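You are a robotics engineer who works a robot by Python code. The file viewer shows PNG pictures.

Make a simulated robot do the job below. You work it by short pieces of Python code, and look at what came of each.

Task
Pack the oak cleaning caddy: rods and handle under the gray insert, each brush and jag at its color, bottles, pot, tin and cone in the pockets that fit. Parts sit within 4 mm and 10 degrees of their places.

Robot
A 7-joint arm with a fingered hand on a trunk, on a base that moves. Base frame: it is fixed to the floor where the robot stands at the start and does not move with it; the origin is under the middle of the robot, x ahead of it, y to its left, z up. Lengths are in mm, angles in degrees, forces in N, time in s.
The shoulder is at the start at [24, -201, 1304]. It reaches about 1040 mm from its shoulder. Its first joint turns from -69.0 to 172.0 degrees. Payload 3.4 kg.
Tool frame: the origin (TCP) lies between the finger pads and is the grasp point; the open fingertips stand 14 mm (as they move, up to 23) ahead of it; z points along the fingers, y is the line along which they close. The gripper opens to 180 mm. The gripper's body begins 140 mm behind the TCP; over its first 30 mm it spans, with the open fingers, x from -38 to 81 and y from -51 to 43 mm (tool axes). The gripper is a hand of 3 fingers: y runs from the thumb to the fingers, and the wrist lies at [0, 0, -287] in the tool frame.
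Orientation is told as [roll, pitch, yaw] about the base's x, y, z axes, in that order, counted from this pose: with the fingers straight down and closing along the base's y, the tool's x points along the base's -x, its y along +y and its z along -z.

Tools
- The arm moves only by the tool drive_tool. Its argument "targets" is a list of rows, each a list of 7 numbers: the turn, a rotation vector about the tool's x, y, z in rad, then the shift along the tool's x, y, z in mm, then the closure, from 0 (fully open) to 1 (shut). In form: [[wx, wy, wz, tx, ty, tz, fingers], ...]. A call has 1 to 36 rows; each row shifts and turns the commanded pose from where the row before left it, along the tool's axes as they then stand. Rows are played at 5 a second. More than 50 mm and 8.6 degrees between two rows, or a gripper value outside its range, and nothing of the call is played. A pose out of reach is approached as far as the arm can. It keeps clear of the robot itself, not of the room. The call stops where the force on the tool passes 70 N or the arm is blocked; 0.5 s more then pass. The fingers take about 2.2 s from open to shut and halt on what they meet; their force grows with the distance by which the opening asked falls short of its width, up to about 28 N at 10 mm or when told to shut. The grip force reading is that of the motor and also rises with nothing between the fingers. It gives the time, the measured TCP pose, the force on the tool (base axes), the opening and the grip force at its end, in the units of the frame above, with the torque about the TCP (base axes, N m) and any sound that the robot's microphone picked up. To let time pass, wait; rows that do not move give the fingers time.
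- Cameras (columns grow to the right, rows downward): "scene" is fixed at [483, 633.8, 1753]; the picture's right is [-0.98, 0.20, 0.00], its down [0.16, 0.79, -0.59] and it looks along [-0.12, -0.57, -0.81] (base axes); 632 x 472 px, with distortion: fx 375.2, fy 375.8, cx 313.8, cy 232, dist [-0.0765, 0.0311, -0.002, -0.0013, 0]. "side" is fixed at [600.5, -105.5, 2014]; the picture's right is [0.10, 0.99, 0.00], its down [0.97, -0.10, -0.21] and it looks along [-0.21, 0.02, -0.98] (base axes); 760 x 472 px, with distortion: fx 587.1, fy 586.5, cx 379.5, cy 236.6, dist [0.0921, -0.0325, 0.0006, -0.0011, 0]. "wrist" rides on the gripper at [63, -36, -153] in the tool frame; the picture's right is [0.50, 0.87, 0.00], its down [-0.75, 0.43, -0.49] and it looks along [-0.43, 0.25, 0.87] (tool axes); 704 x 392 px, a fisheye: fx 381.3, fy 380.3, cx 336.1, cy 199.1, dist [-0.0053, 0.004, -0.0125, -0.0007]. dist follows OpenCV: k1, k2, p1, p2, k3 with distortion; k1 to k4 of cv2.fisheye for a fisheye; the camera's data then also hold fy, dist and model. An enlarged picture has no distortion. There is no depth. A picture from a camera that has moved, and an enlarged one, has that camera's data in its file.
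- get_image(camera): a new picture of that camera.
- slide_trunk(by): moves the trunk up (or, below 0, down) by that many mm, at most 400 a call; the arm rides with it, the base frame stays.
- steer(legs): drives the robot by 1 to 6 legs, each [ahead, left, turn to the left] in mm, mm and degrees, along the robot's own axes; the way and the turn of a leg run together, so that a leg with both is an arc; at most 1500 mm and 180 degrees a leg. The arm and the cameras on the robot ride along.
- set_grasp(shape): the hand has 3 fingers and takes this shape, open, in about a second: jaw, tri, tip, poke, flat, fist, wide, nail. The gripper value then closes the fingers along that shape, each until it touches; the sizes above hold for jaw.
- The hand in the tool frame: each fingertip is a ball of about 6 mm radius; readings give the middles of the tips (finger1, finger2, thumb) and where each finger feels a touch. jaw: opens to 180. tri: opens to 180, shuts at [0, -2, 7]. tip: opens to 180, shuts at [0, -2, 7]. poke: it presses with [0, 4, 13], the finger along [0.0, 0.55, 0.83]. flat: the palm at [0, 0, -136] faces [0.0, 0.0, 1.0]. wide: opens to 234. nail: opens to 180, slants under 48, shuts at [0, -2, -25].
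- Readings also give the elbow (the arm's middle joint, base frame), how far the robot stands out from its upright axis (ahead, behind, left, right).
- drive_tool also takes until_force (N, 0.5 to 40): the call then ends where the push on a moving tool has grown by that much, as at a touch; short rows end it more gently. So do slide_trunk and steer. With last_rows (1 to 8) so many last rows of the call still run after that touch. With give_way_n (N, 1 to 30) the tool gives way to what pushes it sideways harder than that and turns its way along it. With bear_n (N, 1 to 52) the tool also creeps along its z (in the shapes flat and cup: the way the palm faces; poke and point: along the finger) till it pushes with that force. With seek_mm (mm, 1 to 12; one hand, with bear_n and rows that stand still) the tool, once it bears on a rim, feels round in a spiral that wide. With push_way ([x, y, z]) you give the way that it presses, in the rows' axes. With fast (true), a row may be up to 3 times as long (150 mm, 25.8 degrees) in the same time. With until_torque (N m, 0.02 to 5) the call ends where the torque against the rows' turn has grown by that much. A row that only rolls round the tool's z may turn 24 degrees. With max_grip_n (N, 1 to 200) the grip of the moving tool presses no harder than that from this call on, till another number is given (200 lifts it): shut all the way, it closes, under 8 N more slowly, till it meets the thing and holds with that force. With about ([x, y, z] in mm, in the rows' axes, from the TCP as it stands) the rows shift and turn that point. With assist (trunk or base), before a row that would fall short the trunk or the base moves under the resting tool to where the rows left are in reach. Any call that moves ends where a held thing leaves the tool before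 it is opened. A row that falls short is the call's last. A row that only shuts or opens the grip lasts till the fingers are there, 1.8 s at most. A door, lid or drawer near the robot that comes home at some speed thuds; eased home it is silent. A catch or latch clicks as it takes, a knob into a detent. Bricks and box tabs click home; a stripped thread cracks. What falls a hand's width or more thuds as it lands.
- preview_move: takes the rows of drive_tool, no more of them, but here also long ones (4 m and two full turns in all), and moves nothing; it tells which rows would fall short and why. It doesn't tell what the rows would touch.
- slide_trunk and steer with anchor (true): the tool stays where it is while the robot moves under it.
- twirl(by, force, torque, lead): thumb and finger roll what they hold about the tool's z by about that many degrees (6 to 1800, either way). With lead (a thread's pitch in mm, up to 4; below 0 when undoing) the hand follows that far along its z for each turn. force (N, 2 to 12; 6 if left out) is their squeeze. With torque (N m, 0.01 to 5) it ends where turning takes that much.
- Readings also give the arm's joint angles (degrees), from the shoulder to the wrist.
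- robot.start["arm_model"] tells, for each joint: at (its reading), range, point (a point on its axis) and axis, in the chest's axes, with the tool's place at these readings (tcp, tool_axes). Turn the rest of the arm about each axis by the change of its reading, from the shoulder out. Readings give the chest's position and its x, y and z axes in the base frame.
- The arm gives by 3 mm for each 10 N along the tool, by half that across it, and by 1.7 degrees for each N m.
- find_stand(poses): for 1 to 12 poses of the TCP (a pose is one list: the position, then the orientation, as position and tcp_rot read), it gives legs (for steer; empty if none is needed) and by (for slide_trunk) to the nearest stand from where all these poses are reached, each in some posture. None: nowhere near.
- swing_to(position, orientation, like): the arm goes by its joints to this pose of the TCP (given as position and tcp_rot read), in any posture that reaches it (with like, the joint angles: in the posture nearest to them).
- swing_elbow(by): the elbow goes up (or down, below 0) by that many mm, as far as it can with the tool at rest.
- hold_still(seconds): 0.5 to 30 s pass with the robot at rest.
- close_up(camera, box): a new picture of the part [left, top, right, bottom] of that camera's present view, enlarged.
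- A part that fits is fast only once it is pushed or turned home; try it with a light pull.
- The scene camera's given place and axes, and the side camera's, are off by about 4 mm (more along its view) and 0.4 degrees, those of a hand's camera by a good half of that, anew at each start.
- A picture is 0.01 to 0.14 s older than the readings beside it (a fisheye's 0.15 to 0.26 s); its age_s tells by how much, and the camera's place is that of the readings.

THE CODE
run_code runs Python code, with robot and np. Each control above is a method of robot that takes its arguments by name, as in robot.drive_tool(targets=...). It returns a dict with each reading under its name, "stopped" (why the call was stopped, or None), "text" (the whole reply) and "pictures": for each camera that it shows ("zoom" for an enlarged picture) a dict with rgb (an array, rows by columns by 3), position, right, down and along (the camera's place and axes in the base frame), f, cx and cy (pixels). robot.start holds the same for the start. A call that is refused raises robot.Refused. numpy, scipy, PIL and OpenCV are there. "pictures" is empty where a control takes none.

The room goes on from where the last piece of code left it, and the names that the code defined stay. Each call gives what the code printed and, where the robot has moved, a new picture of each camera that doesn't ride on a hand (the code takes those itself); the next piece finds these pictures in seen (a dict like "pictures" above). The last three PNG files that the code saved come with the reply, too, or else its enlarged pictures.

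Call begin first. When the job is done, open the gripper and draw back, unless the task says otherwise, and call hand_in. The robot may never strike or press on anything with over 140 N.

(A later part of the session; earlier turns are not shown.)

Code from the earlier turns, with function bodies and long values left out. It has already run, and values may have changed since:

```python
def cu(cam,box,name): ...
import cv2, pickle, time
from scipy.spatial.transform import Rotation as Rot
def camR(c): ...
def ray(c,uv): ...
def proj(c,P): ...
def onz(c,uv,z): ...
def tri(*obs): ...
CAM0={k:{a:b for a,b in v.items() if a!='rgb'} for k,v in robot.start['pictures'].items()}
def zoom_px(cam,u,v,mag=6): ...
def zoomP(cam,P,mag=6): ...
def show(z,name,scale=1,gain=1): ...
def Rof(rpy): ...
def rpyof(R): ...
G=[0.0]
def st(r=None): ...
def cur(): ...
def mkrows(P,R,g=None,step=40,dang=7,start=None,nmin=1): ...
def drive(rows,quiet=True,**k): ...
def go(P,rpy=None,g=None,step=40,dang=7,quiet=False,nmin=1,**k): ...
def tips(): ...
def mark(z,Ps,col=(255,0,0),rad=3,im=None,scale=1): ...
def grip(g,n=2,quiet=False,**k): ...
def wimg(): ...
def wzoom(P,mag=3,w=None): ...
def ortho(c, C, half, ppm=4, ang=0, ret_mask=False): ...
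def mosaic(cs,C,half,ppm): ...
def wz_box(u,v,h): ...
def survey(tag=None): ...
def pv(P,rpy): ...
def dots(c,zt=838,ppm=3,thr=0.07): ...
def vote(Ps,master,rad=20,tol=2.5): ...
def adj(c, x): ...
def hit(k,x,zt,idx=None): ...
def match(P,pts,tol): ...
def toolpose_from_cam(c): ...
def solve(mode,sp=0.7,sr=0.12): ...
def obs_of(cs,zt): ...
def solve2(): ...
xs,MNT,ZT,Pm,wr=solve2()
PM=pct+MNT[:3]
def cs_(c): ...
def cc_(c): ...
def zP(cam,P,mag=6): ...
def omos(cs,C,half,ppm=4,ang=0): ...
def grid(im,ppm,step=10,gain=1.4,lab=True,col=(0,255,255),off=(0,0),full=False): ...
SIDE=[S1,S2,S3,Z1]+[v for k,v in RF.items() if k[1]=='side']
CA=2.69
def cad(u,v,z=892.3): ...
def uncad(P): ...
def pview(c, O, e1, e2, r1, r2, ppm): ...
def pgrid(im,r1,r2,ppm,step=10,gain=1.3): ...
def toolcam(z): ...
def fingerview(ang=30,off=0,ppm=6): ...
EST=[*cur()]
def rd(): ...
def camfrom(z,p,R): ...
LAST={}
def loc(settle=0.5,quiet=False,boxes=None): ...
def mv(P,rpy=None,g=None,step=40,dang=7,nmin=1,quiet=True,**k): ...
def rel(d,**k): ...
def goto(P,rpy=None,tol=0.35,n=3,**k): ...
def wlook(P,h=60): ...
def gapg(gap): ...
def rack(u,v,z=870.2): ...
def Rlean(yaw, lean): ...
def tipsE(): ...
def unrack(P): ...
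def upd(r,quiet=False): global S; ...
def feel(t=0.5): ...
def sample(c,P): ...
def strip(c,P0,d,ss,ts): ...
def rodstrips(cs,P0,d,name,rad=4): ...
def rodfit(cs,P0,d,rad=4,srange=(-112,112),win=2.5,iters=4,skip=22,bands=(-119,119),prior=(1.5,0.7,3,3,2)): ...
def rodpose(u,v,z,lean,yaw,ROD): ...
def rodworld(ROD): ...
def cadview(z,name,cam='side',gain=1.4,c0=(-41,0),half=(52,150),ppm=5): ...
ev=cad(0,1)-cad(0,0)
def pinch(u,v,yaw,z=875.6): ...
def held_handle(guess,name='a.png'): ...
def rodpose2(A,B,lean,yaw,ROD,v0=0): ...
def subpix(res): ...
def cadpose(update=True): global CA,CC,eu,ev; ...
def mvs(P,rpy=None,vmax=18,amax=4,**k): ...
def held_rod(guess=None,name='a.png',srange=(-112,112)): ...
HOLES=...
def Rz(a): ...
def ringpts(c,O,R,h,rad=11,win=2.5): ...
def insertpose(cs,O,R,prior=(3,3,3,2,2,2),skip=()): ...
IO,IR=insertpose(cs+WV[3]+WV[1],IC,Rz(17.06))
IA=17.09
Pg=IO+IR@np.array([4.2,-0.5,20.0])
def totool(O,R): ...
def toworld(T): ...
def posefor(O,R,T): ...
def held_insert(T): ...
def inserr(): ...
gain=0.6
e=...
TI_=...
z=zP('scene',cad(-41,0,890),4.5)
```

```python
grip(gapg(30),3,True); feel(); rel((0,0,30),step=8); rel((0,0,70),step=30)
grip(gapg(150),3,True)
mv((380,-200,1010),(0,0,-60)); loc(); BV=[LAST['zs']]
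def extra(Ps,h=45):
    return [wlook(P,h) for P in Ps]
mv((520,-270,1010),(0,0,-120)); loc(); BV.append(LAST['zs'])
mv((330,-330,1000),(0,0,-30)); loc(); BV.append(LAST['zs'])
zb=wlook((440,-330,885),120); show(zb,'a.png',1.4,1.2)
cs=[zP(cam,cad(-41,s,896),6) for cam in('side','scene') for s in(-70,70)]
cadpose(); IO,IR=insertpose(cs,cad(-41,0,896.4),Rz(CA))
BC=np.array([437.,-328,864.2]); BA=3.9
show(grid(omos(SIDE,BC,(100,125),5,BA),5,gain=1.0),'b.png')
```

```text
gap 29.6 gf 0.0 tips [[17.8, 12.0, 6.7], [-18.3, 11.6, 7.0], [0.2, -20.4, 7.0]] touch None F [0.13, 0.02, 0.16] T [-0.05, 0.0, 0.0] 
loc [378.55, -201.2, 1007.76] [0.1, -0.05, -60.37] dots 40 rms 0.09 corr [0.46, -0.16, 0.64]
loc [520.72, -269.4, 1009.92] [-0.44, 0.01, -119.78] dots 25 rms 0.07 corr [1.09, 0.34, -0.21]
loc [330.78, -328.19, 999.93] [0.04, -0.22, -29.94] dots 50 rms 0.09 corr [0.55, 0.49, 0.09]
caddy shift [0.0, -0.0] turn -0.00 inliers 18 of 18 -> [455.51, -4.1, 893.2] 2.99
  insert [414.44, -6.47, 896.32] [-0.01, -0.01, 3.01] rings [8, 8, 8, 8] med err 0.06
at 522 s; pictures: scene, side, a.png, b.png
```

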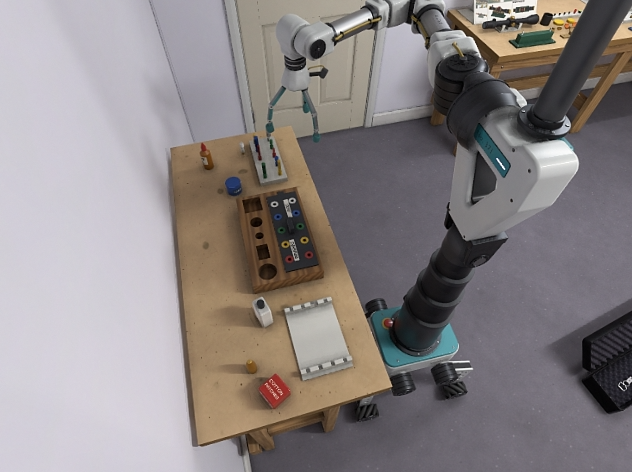

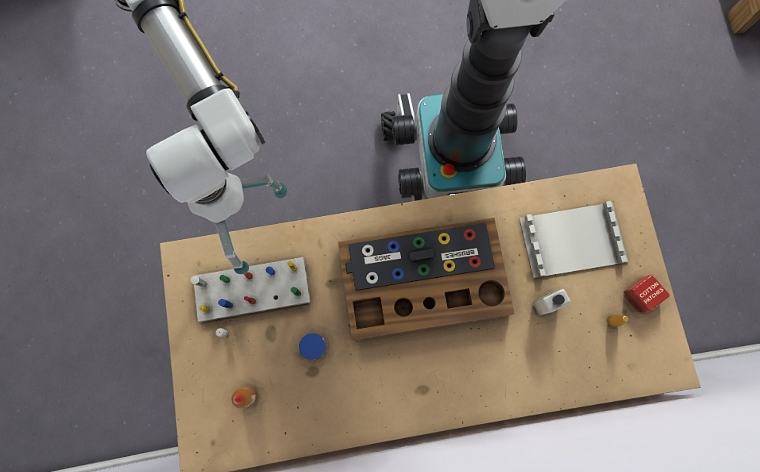

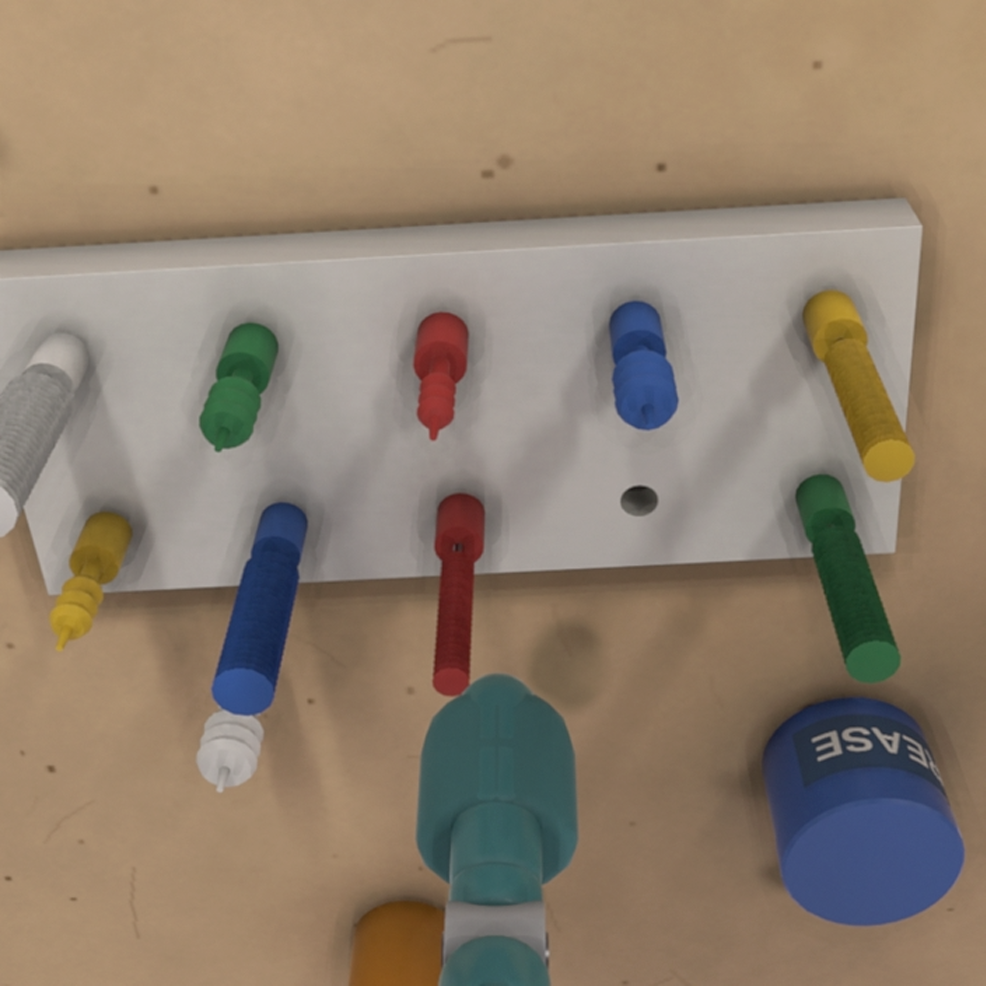

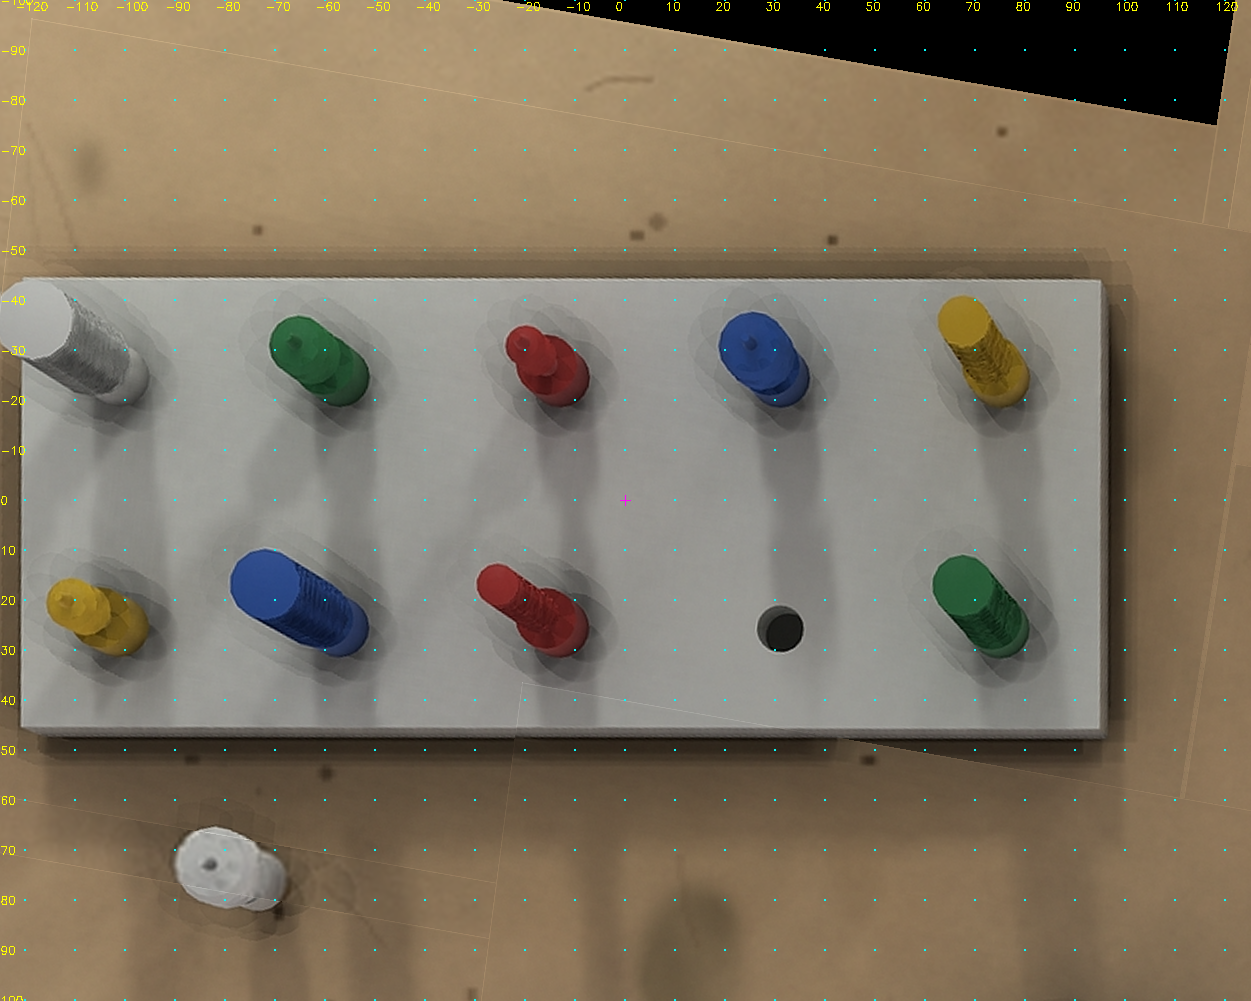

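```python
BC=BC+Rz(BA)@np.array([0.6,-12.9,0]); BA=3.77
def blk(u,v,z=864.2): 
    p=BC+Rz(BA)@np.array([u,v,0]); p[2]=z; return p
PARTS={('brush','white'):blk(-25,-88),('jag','green'):blk(-25,-44),('jag','red'):blk(-25,0),('jag','blue'):blk(-25,44),('brush','yellow'):blk(-25,88),
       ('jag','yellow'):blk(25,-88),('brush','blue'):blk(25,-44),('brush','red'):blk(25,0),('brush','green'):blk(25,88),('jag','white'):np.array([518.1,-395.2,ZT])}
def profile(c,P,r1=(-14,14),r2=(-75,12),ppm=6,step=5,gain=1.2):
    m=np.array(c['position'])-P; m[2]=0; m/=np.linalg.norm(m); e=np.cross([0,0,1],m)
    im=pview(c,P,e,[0,0,-1],r1,r2,ppm); im=(255*(im/255.)**(1/gain)).astype(np.uint8).copy()
    for b in range(int(np.ceil(r2[0]/step))*step,int(r2[1])+1,step):
        i=int(round((b-r2[0])*ppm))
        for a in range(int(np.ceil(r1[0]/step))*step,int(r1[1])+1,step):
            j=int(round((a-r1[0])*ppm)); im[max(i-1,0):i+1,max(j-1,0):j+1]=(255,0,255) if a==0 else (0,255,255)
        if b%10==0: cv2.putText(im,str(-b),(0,i+4),0,0.35,(0,0,0))
    return im
mv((260,-330,990),(0,0,-30)); loc(); 
ims=[profile(wlook(P+[0,0,30],45),P) for k,P in PARTS.items()]; show(np.hstack(ims),'a.png'); print(EST[0]+EST[1]@PM)
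ims=[profile(zP('scene',P+[0,0,30],6),P) for k,P in PARTS.items()]; show(np.hstack(ims),'b.png')
```

```text
loc [258.9, -330.07, 989.19] [0.06, -0.27, -29.98] dots 41 rms 0.09 corr [0.24, 0.4, 0.65]
[ 185.8 -327.5 1144.3]
at 524 s; pictures: scene, side, a.png, b.png
```

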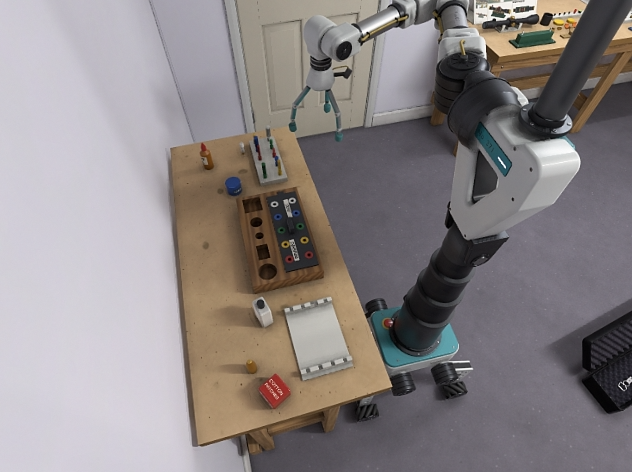

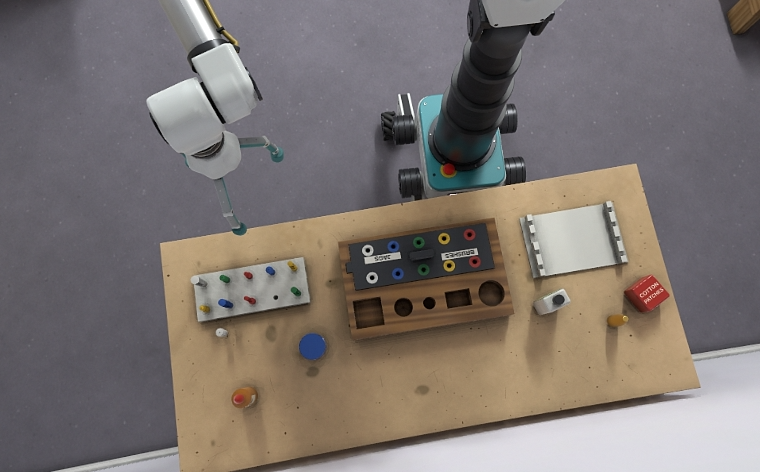

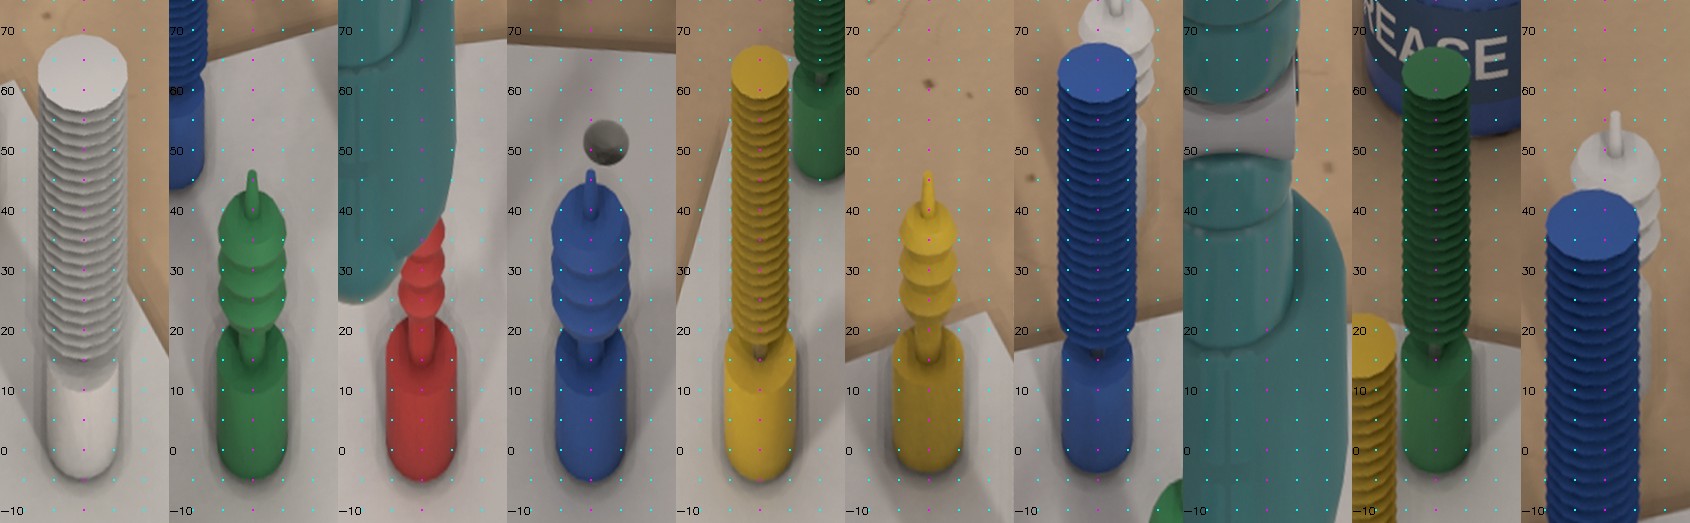

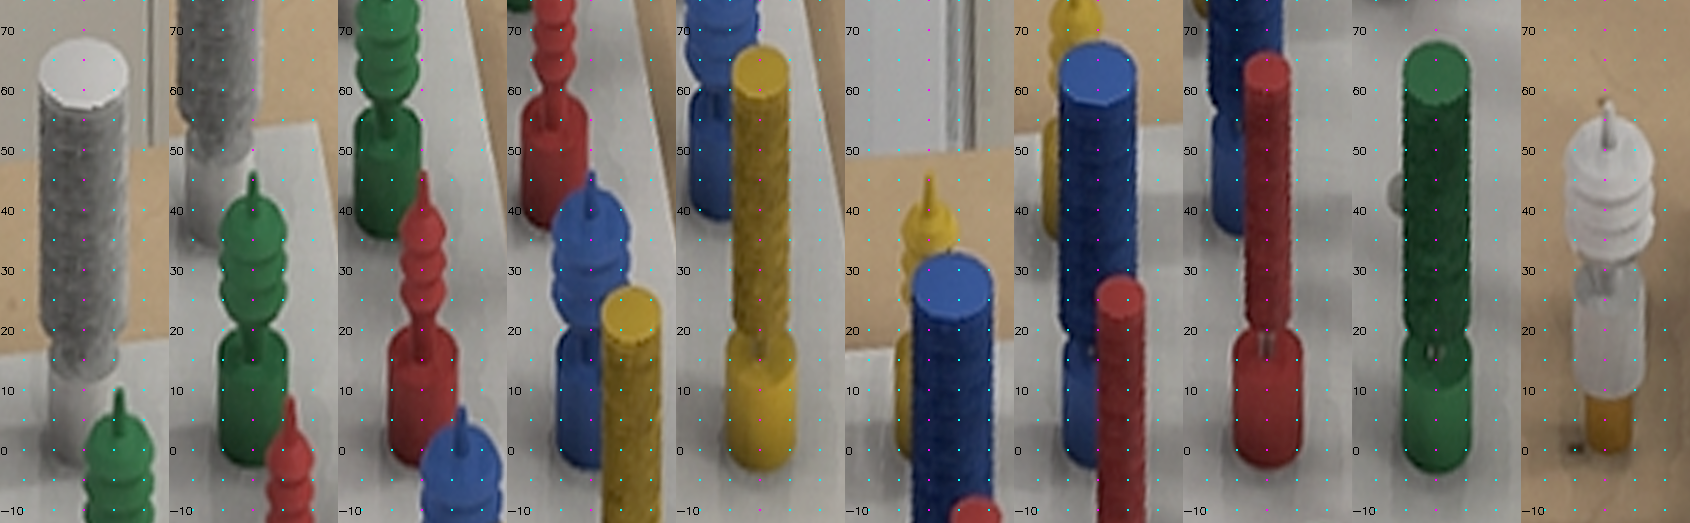

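```python
DIA=dict(white=15,blue=13.3,green=11.4,yellow=9.6,red=7.8)
def pick_part(key,yaw,force=7):
    kind,col=key; P=PARTS[key].copy(); z0=864.2 if P[2]>860 else ZT+10.2
    h=50 if kind=='brush' else 31.5; top=z0+(63 if kind=='brush' else 46.5); zg=z0+h+6.5
    grip(gapg(DIA[col]+17),3,True)
    mv([P[0],P[1],max(EST[0][2],975)],(0,0,yaw),step=45,dang=8); mv([P[0],P[1],top+22],(0,0,yaw),step=30); loc(quiet=True)
    r=mv([P[0],P[1],zg+2],(0,0,yaw),step=5,until_force=2.5)
    if r['stopped']: return False
    goto([P[0],P[1],zg],(0,0,yaw),tol=0.6,n=4)
    grip(gapg(DIA[col]+6),3,True,max_grip_n=force); grip(1.0,5,True); feel(1); loc(0,True)
    global PT; PT=(EST[1].T@(np.array([P[0],P[1],z0-10.2])-EST[0]),EST[1].T@np.array([0,0,1.]))
    return True
def partviews(PT,name,cams=('scene',),L=76):
    B=EST[0]+EST[1]@PT[0]; a=EST[1]@PT[1]; cs=[wlook(B+a*25,55)]+[zP(c,B+a*30,6) for c in cams]; ims=[]
    for c in cs:
        m=np.array(c['position'])-B; m-=a*(m@a); m/=np.linalg.norm(m); e=np.cross(a,m); r1,r2=(-20,20),(-L-8,14); ppm=7
        im=pview(c,B,e,-a,r1,r2,ppm); im=(255*(im/255.)**(1/1.3)).astype(np.uint8).copy()
        for b in range(-80,11,5):
            for t in(-10,-4,0,4,10):
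                i,j=int((b-r2[0])*ppm),int((t-r1[0])*ppm); im[max(i-1,0):i+1,j-1:j+1]=(255,0,255) if t==0 else (0,255,255)
            if b%10==0: cv2.putText(im,str(-b),(0,int((b-r2[0])*ppm)+4),0,0.4,(255,255,255))
        ims.append(im)
    im=np.hstack(ims)
    if name: show(im,name)
    return im,cs
key=('brush','yellow')
ok=pick_part(key,BA+30); print(ok,PT)
show(wlook(EST[0]-[0,0,20],100),'a.png')
if ok:
    r=rel((0,0,16),step=2,until_force=4); feel(); rel((0,0,30),step=10); loc()
    partviews(PT,'b.png',('scene','side'))
```

```text
at [408.16, -254.78, 920.42] [0.22, -0.16, 33.72] err 0.52 mm 0.27 deg tries 4
  gap 7.8 gf 7.4 tips [[7.9, 4.1, 6.8], [-8.1, 5.5, 7.0], [-0.2, -8.1, 5.8]] touch [[4.1, 3.1, 7.2], [-4.6, 2.2, 7.2], [0.0, -3.8, 6.7]] F [-0.02, -0.22, 0.05] T [0.0, -0.03, 0.0] 
True (array([ 0. , -0.4, 66.4]), array([-0.,  0., -1.]))
  gap 7.3 gf 6.7 tips [[8.5, 4.6, 7.4], [-8.1, 5.5, 7.0], [-0.2, -8.9, 7.1]] touch [[4.2, 3.0, 7.0], [-4.2, 3.0, 6.9], [0.4, -4.8, 7.3]] F [0.52, -0.03, -0.38] T [0.05, -0.02, -0.02] 
loc [406.56, -254.76, 966.22] [0.23, -0.15, 33.73] dots 23 rms 0.06 corr [0.42, 0.19, -0.17]
at 544 s; pictures: scene, side, a.png, b.png
```

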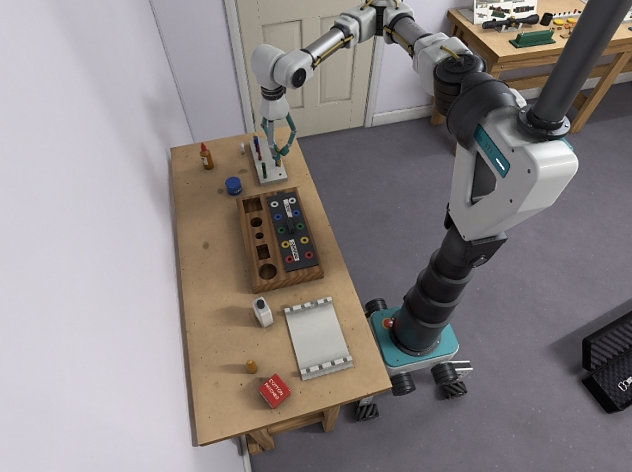

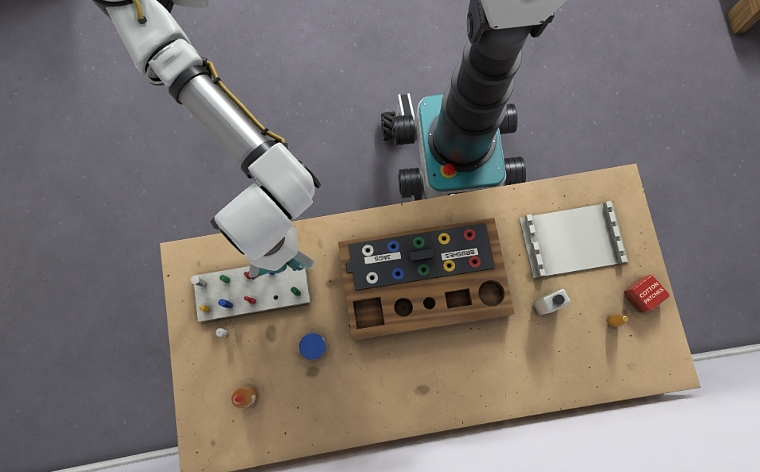

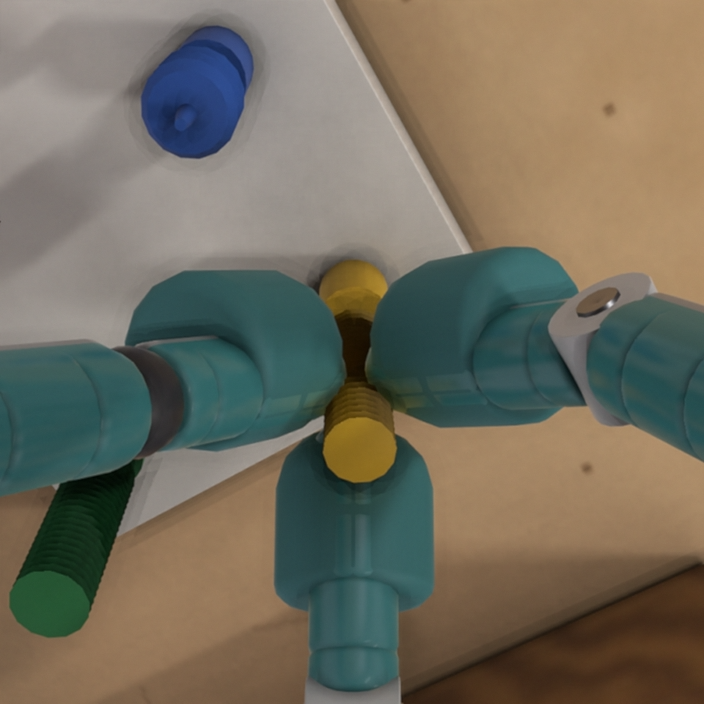

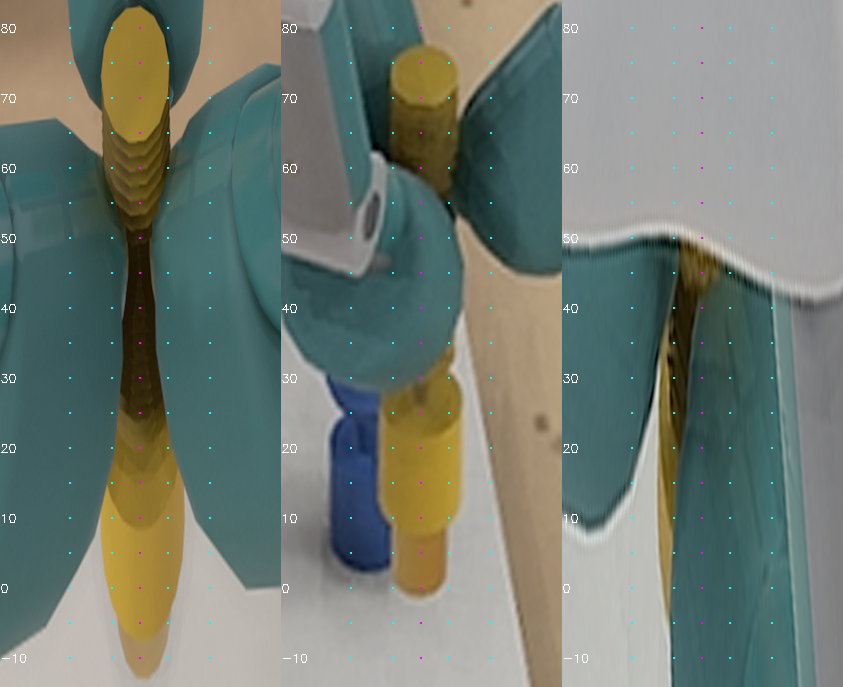

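```python
def hole(key): return IO+IR@HOLES[key]
def part_pose(B,yaw):
    R=Rof((0,0,yaw)); a=R@PT[1]; ax=np.cross(a,[0,0,1.]); R=Rot.from_rotvec(ax).as_matrix()@R; return B-R@PT[0],R
def bottom(): return EST[0]+EST[1]@PT[0]
def place_part(key,yaw,zc=975,release=True):
    H=hole(key); B=bottom()
    mv(EST[0]+[0,0,max(0,zc-B[2])],step=25)
    mvs(*part_pose(np.r_[H[:2],zc],yaw),vmax=35,amax=7)
    mv(*part_pose(H+[0,0,14],yaw),step=20); loc(quiet=True)
    goto(*part_pose(H+[0,0,1],yaw),tol=0.6,n=3)
    e=bottom()-H; r=mv(EST[0]+[-0.5*e[0],-0.5*e[1],-20],step=1.5,until_force=2.2); feel(); loc(0,True)
    e=bottom()-H; print('  shank end from hole top',e.round(2).tolist()); return e
e=place_part(key,BA+30,zc=950)
im,_=partviews(PT,'b.png',('scene',))
```

```text
at [438.78, 45.83, 964.3] [0.22, -0.12, 33.72] err 1.05 mm 0.05 deg tries 3
STOPPED stopped in row 5: the force on the tool changed by as much as was asked; the commanded pose now lies on the row's line, as far along as the tool got
  gap 7.7 gf 7.4 tips [[7.9, 3.9, 6.6], [-8.1, 3.9, 5.7], [-0.2, -8.9, 7.1]] touch [[3.5, 3.2, 6.9], [-4.5, 1.9, 7.3], [-0.3, -4.5, 6.5]] F [0.18, -0.07, 1.19] T [0.03, 0.0, 0.01] 
  shank end from hole top [0.26, 1.23, -1.09]
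at 555 s; pictures: scene, side, b.png
```

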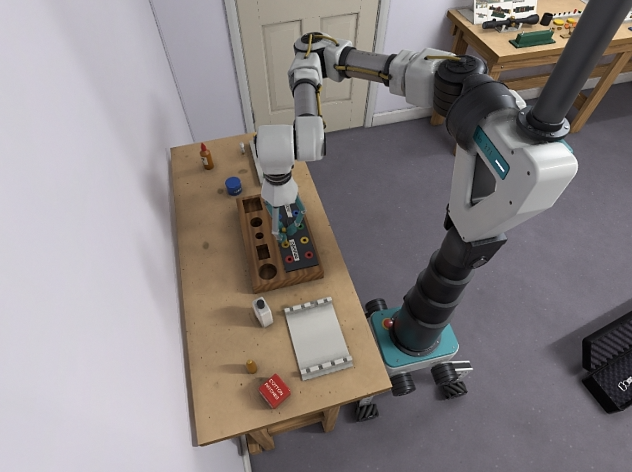

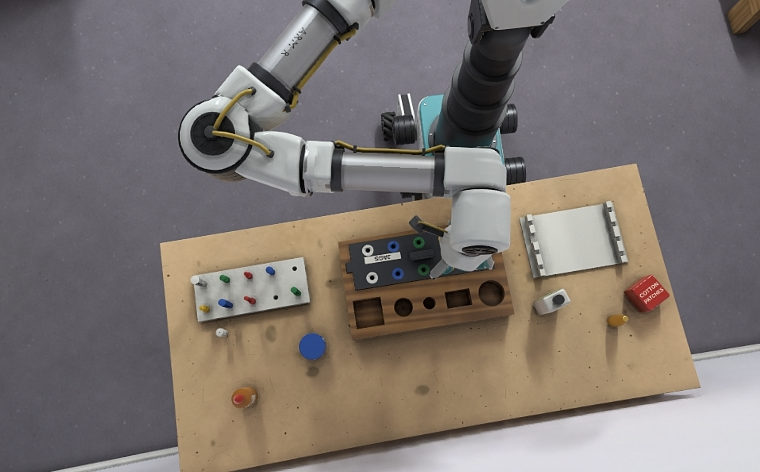

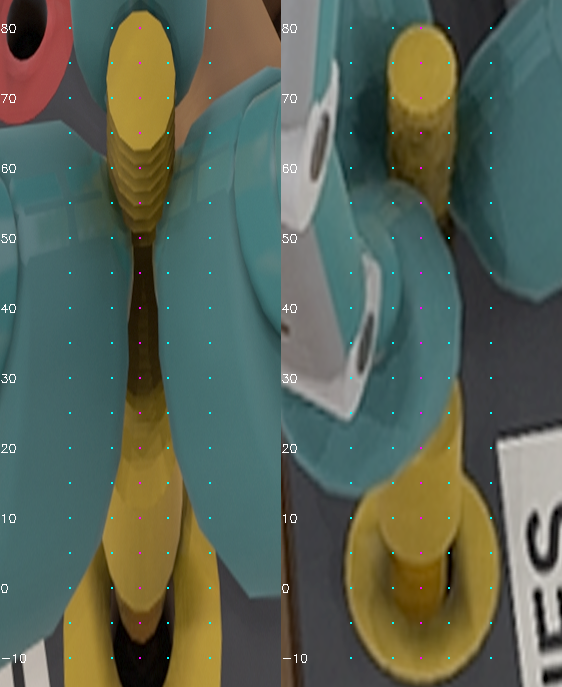

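```python
rel((0,0,5),step=2); rel(25*ev,step=8); loc()
zc_=PT[0][2]-12.3   # collar bottom in tool z
def toolview(zt,ppm=20,half=14):
    c=camfrom(CAM0['wrist'],np.zeros(3),np.eye(3)); u,v=proj(c,[0,0,zt])[0]; z=toolcam(wz_box(u,v,33))
    e2=np.array([PM[0],PM[1],0]); e2/=np.linalg.norm(e2); e1=np.array([-e2[1],e2[0],0])
    return z,e1,e2
z,e1,e2=toolview(zc_)
im=pgrid(pview(z,[0,0,zc_],e1,e2,(-14,14),(-14,14),24),(-14,14),(-14,14),24,step=2)
im2,_=partviews(PT,None,('scene',)); show(im,'a.png'); show(im2,'b.png')
```

```text
loc [438.69, 70.81, 966.09] [0.11, -0.33, 34.13] dots 31 rms 0.06 corr [-0.44, -0.07, 0.32]
at 557 s; pictures: scene, side, a.png, b.png
```

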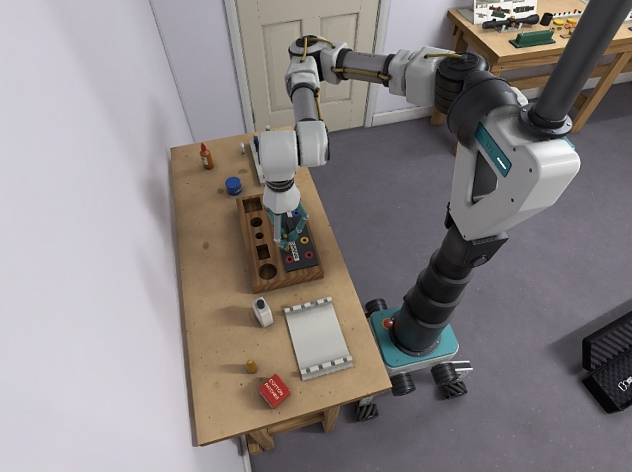

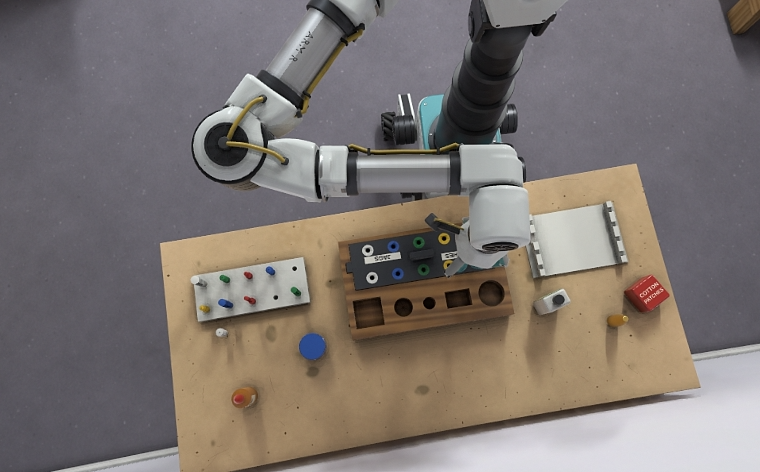

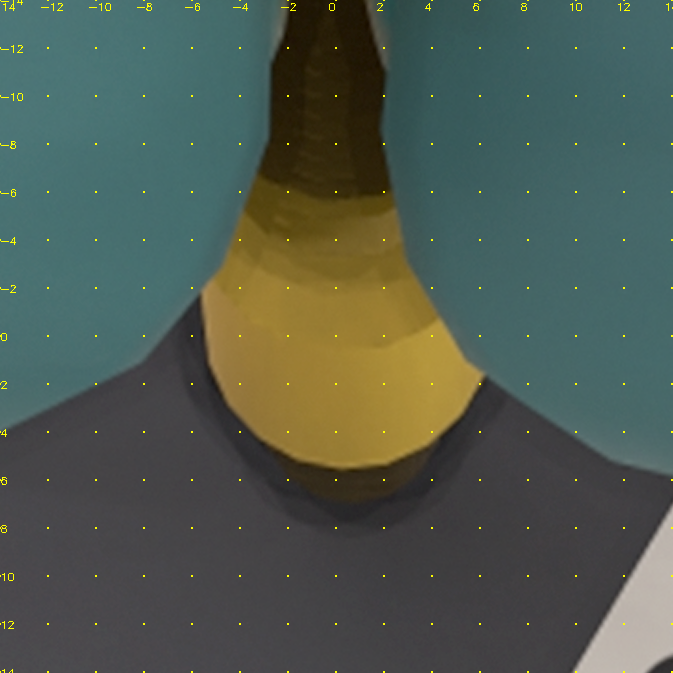

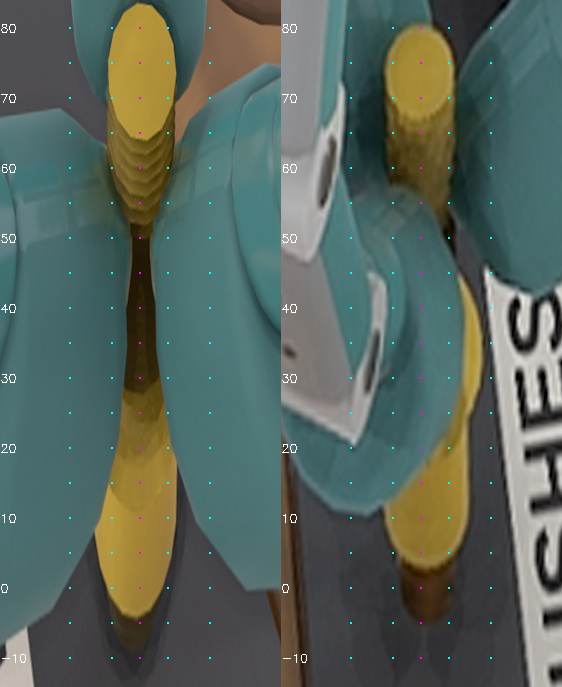

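```python
def collar(zc,show_=None):
    z,e1,e2=toolview(zc); ppm=20; im=pview(z,[0,0,zc],e1,e2,(-14,14),(-14,14),ppm); f=cv2.GaussianBlur(im.astype(np.float32),(0,0),1.5)
    th=np.radians(np.arange(-75,76,3)); cs=np.arange(-4,4.01,0.05); Aa,Bb=np.meshgrid(cs,cs); sc=np.zeros_like(Aa)
    for t in th:
        g=lambda r:cv2.remap(f,((Aa+r*np.sin(t)+14)*ppm).astype(np.float32),((Bb+r*np.cos(t)+14)*ppm).astype(np.float32),cv2.INTER_LINEAR)
        i_,o_=g(5.95-0.2),g(5.95+0.2); sc+=np.sqrt(np.linalg.norm(i_-o_,axis=2))*(o_.max(2)<110)*(i_.max(2)>o_.max(2))
    i,j=np.unravel_index(sc.argmax(),sc.shape); a,b=cs[j],cs[i]
    vis=im.copy(); cv2.circle(vis,(int((a+14)*ppm*16),int((b+14)*ppm*16)),int(5.95*ppm*16),(255,0,255),1,cv2.LINE_AA,4)
    C=np.array([0,0,zc])+a*e1+b*e2; d=np.array([0,0,7.])-C; d/=np.linalg.norm(d)
    print('  collar offset %.2f %.2f score %.1f'%(a,b,sc.max()/len(th)))
    return (C-11.3*d,d),vis[120:520,80:480]
def servo(point,target,tol=0.25,n=7,up=5):
    # point(): world position of the held point; always arrives from above
    for i in range(n):
        e=target-point(); 
        if i and np.linalg.norm(e[:2])<tol and abs(e[2])<1.0: break
        e=e*(1 if i<2 else 0.7); Rt=EST[1].T
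        rows=[[0,0,0,*map(float,Rt@d),G[0]] for d in(np.array([e[0],e[1],up+e[2]]),np.zeros(3),np.array([0,0,-up/2]),np.array([0,0,-up/2]))]
        drive(rows); loc(quiet=True)
    e=point()-target; print('  servo err',e.round(2).tolist(),'tries',i); return e
def insert_part(key,zcol):
    global PT
    H=hole(key); PT,vis=collar(zcol)
    mv(EST[0]+(H+[0,0,6]-bottom()),step=9); loc(quiet=True)
    for k in range(3):
        servo(bottom,H+[0,0,1.2])
        r=rel((0,0,-17),step=1.3,until_force=2.0); feel(); loc(0,True)
        e=bottom()-H; print('  shank end from hole top',e.round(2).tolist())
        if e[2]<-4 or k==2: break
        rel((0,0,5),step=2); rel(25*ev*(-1 if key[1]=='red' else 1),step=9); loc(quiet=True); PT,vis=collar(zcol); mv(EST[0]+(H+[0,0,6]-bottom()),step=9); loc(quiet=True)
    return e,vis
ZCOL=zc_
e,vis=insert_part(key,ZCOL); show(vis,'a.png')
im,_=partviews(PT,'b.png',('scene',))
```

```text
collar offset 0.50 -0.45 score 11.3
  servo err [0.07, 0.15, -0.46] tries 2
STOPPED stopped in row 4: the force on the tool changed by as much as was asked; the commanded pose now lies on the row's line, as far along as the tool got
  gap 7.9 gf 7.3 tips [[8.7, 3.9, 5.9], [-8.0, 3.9, 7.5], [-0.7, -8.7, 5.4]] touch [[4.2, 2.9, 6.8], [-4.6, 1.9, 7.1], [-0.9, -5.5, 7.3]] F [-0.22, 0.14, 1.23] T [0.0, 0.01, -0.01] 
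  shank end from hole top [0.68, 0.46, -0.22]
  collar offset 0.05 1.40 score 11.8
  servo err [-0.05, 0.11, -0.51] tries 4
STOPPED stopped in row 14: the force on the tool changed by as much as was asked; the commanded pose now lies on the row's line, as far along as the tool got
  gap 8.4 gf 6.8 tips [[8.5, 3.6, 6.4], [-6.7, 3.3, 6.9], [0.8, -9.2, 6.7]] touch [[3.6, 2.3, 6.9], [-4.3, 1.1, 6.8], [-0.5, -5.4, 6.9]] F [-0.23, 0.23, 0.53] T [0.0, 0.0, 0.0] 
  shank end from hole top [-0.19, 0.25, -11.2]
at 579 s; pictures: scene, side, a.png, b.png
```

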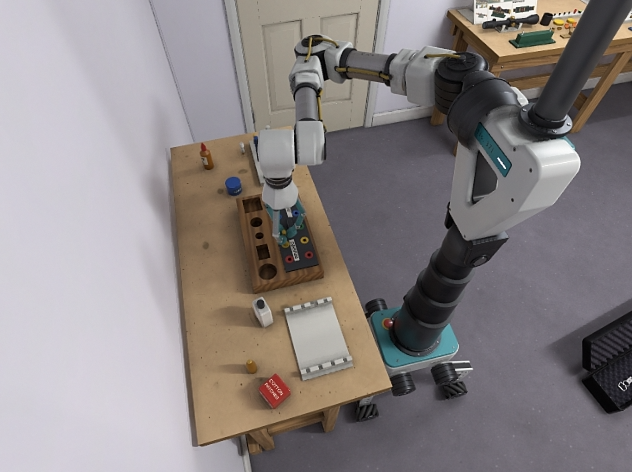

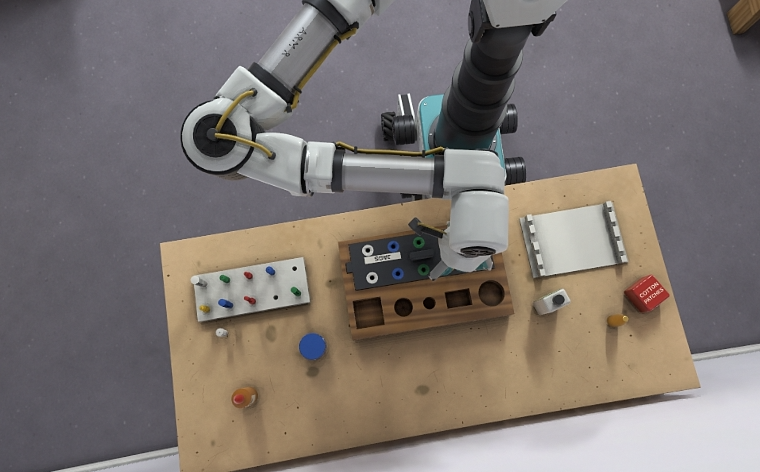

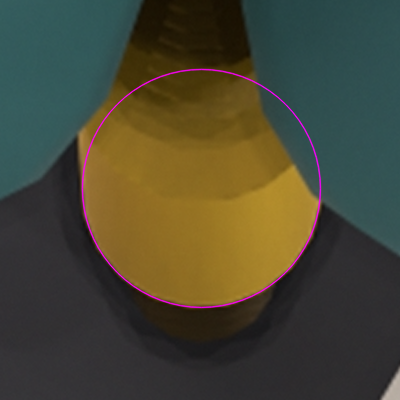

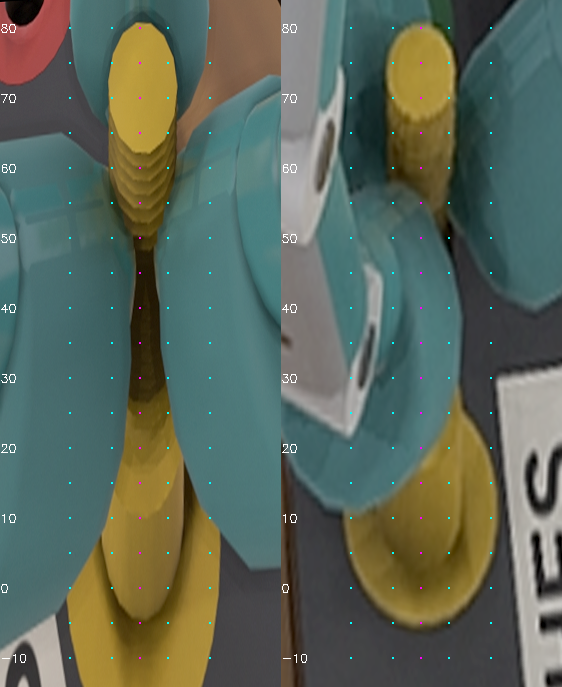

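```python
def release_part(key):
    grip(gapg(DIA[key[1]]+5),3,True); grip(gapg(DIA[key[1]]+15),2,True); feel(); rel((0,0,25),step=6); rel((0,0,max(5,1000-EST[0][2])),step=30)
release_part(key)
def collar(zc,quiet=False):
    z,e1,e2=toolview(zc); ppm=20; im=pview(z,[0,0,zc],e1,e2,(-14,14),(-14,14),ppm); f=cv2.GaussianBlur(im.astype(np.float32),(0,0),1.5)
    th=np.radians(np.arange(-72,73,3)); cs=np.arange(-3.2,3.21,0.05); Aa,Bb=np.meshgrid(cs,cs); sc=np.zeros_like(Aa)
    for t in th:
        g=lambda r:cv2.remap(f,((Aa+r*np.sin(t)+14)*ppm).astype(np.float32),((Bb+r*np.cos(t)+14)*ppm).astype(np.float32),cv2.INTER_LINEAR)
        i_,o_=g(5.9-0.2),g(5.9+0.2); teal=(i_[...,1]>i_[...,0]*1.3)&(np.abs(i_[...,1]-i_[...,2])<0.12*i_[...,1])
        sc+=np.sqrt(np.minimum(np.linalg.norm(i_-o_,axis=2),60))*~teal
    i,j=np.unravel_index(sc.argmax(),sc.shape); a,b=cs[j],cs[i]
    vis=im.copy()
    for t in np.radians(np.arange(-90,91,10)): cv2.circle(vis,(int((a+5.9*np.sin(t)+14)*ppm),int((b+5.9*np.cos(t)+14)*ppm)),1,(255,0,255),-1)
    C=np.array([0,0,zc])+a*e1+b*e2; d=np.array([0,0,7.])-C; d/=np.linalg.norm(d)
    if not quiet: print('  collar offset %.2f %.2f score %.1f'%(a,b,sc.max()/len(th)))
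    return (C-11.3*d,d),vis[160:500,100:460]
def carry_part(key,yaw,zc=972):
    global ZCOL,PT
    ZCOL=PT[0][2]-12.3; H=hole(key)
    r=rel((0,0,16),step=2,until_force=4); feel()
    if r['stopped']: return None
    PT,v0=collar(ZCOL)
    mvs(EST[0]+[0,0,zc-bottom()[2]],vmax=25); R=Rof((0,0,yaw))
    mvs(np.r_[H[:2],zc]-R@PT[0],R,vmax=35,amax=7); mvs(EST[0]+(H+[0,0,16]-bottom()),vmax=16); loc(quiet=True); PT,v1=collar(ZCOL)
    mv(EST[0]+(H+[0,0,5]-bottom()),step=5); loc(quiet=True); PT,v2=collar(ZCOL)
    servo(bottom,H+[0,0,1.2]); PT,v3=collar(ZCOL); print('  err',(bottom()-H).round(2).tolist())
    return np.hstack([v0,v1,v2,v3])
key=('brush','green')
if pick_part(key,BA-30):
    v=carry_part(key,CA-30); show(v,'a.png')
```

```text
gap 24.3 gf 0.0 tips [[16.4, 9.0, 8.1], [-15.5, 9.4, 8.2], [0.2, -18.4, 6.5]] touch None F [-0.01, 0.43, -0.65] T [0.01, 0.01, -0.01] 
at [458.24, -250.57, 920.54] [0.08, -0.02, -26.28] err 1.02 mm 0.10 deg tries 4
  gap 8.6 gf 7.2 tips [[8.1, 5.1, 6.9], [-8.6, 4.7, 7.7], [-0.3, -10.0, 7.7]] touch [[4.2, 2.0, 7.2], [-5.1, 1.7, 6.9], [0.2, -5.8, 6.8]] F [-0.06, 0.04, -0.05] T [-0.02, -0.06, 0.02] 
  gap 8.6 gf 7.2 tips [[8.1, 5.1, 6.9], [-8.6, 4.7, 7.7], [-0.3, -10.0, 7.7]] touch [[4.3, 1.7, 6.9], [-5.3, 1.7, 7.4], [0.1, -6.3, 6.2]] F [-0.29, -0.06, 0.09] T [0.01, 0.03, -0.03] 
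  collar offset -1.30 0.20 score 7.6
  collar offset -2.30 0.20 score 7.3
  collar offset -2.30 0.20 score 5.4
  servo err [0.21, -0.13, -0.57] tries 4
  collar offset -1.60 0.80 score 5.6
  err [-0.55, 0.72, 0.62]
at 616 s; pictures: scene, side, a.png
```

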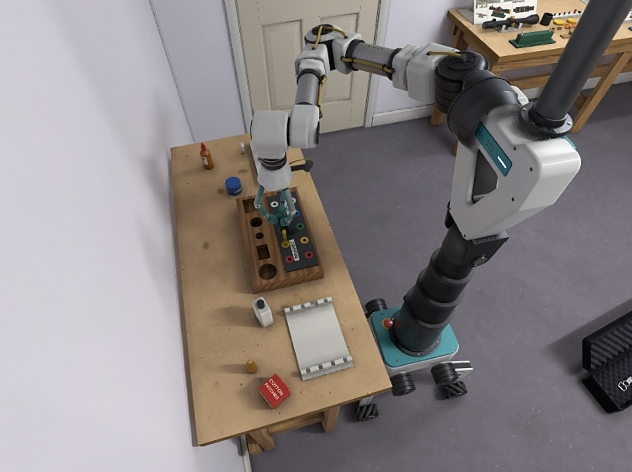

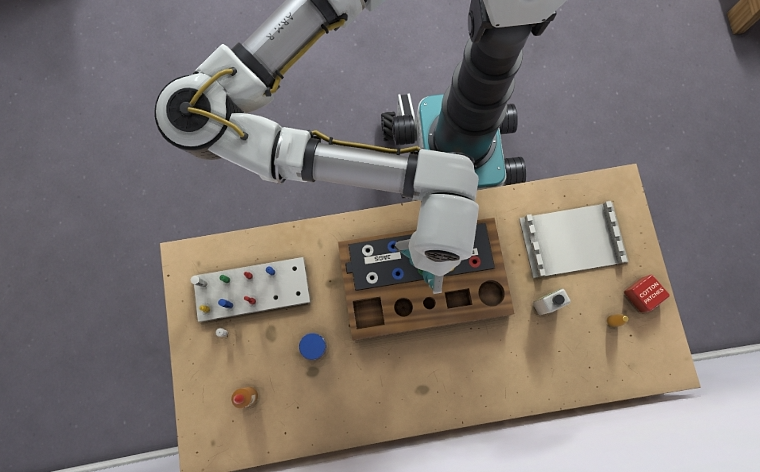

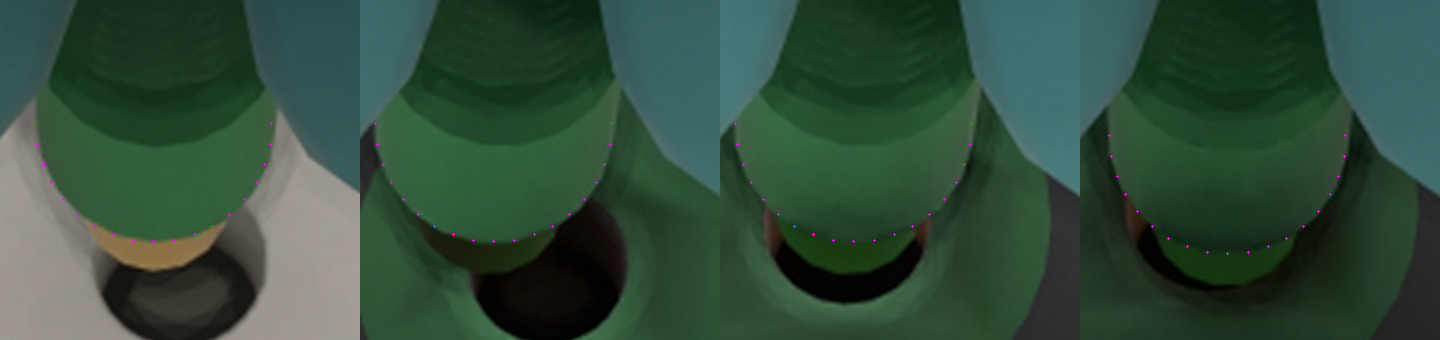

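```python
def bottom_m():
    global PT,VIS
    PT,VIS=collar(ZCOL,True); return bottom()
def insert_part(key,tries=4):
    H=hole(key)
    for k in range(tries):
        servo(bottom_m,H+[0,0,1.6],tol=0.3,n=8,up=4); v=VIS
        r=rel((0,0,-16),step=1.3,until_force=2.0); feel(); loc(0,True)
        e=bottom()-H; print('  shank end from hole top',e.round(2).tolist())
        if e[2]<-10.3: return True,v
        if e[2]<-2.5:
            r=rel((0,0,-13-e[2]),step=1.0,until_force=2.5); feel(); loc(0,True); e=bottom()-H; print('  again',e.round(2).tolist())
            return e[2]<-10.3,v
        rel((0,0,4),step=2); loc(quiet=True)
    return False,v
ok,v=insert_part(key); im,_=partviews(PT,'b.png',('scene',)); show(v,'a.png')
if ok: release_part(key)
```

```text
servo err [-0.09, -0.16, -0.05] tries 5
STOPPED stopped in row 13: the force on the tool changed by as much as was asked; the commanded pose now lies on the row's line, as far along as the tool got
  gap 8.8 gf 7.0 tips [[8.4, 4.7, 6.7], [-8.7, 4.2, 6.6], [-0.4, -9.9, 7.7]] touch [[4.7, 2.6, 6.9], [-4.5, 2.7, 7.6], [-1.2, -5.9, 7.2]] F [-0.06, -0.4, 1.22] T [0.01, 0.03, 0.02] 
  shank end from hole top [0.24, 0.98, -11.15]
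  gap 25.8 gf 0.0 tips [[17.3, 9.6, 8.0], [-16.5, 9.5, 8.3], [0.0, -20.2, 7.1]] touch None F [0.03, 0.38, 0.08] T [0.05, 0.0, 0.02]
at 634 s; pictures: scene, side, b.png, a.png
```

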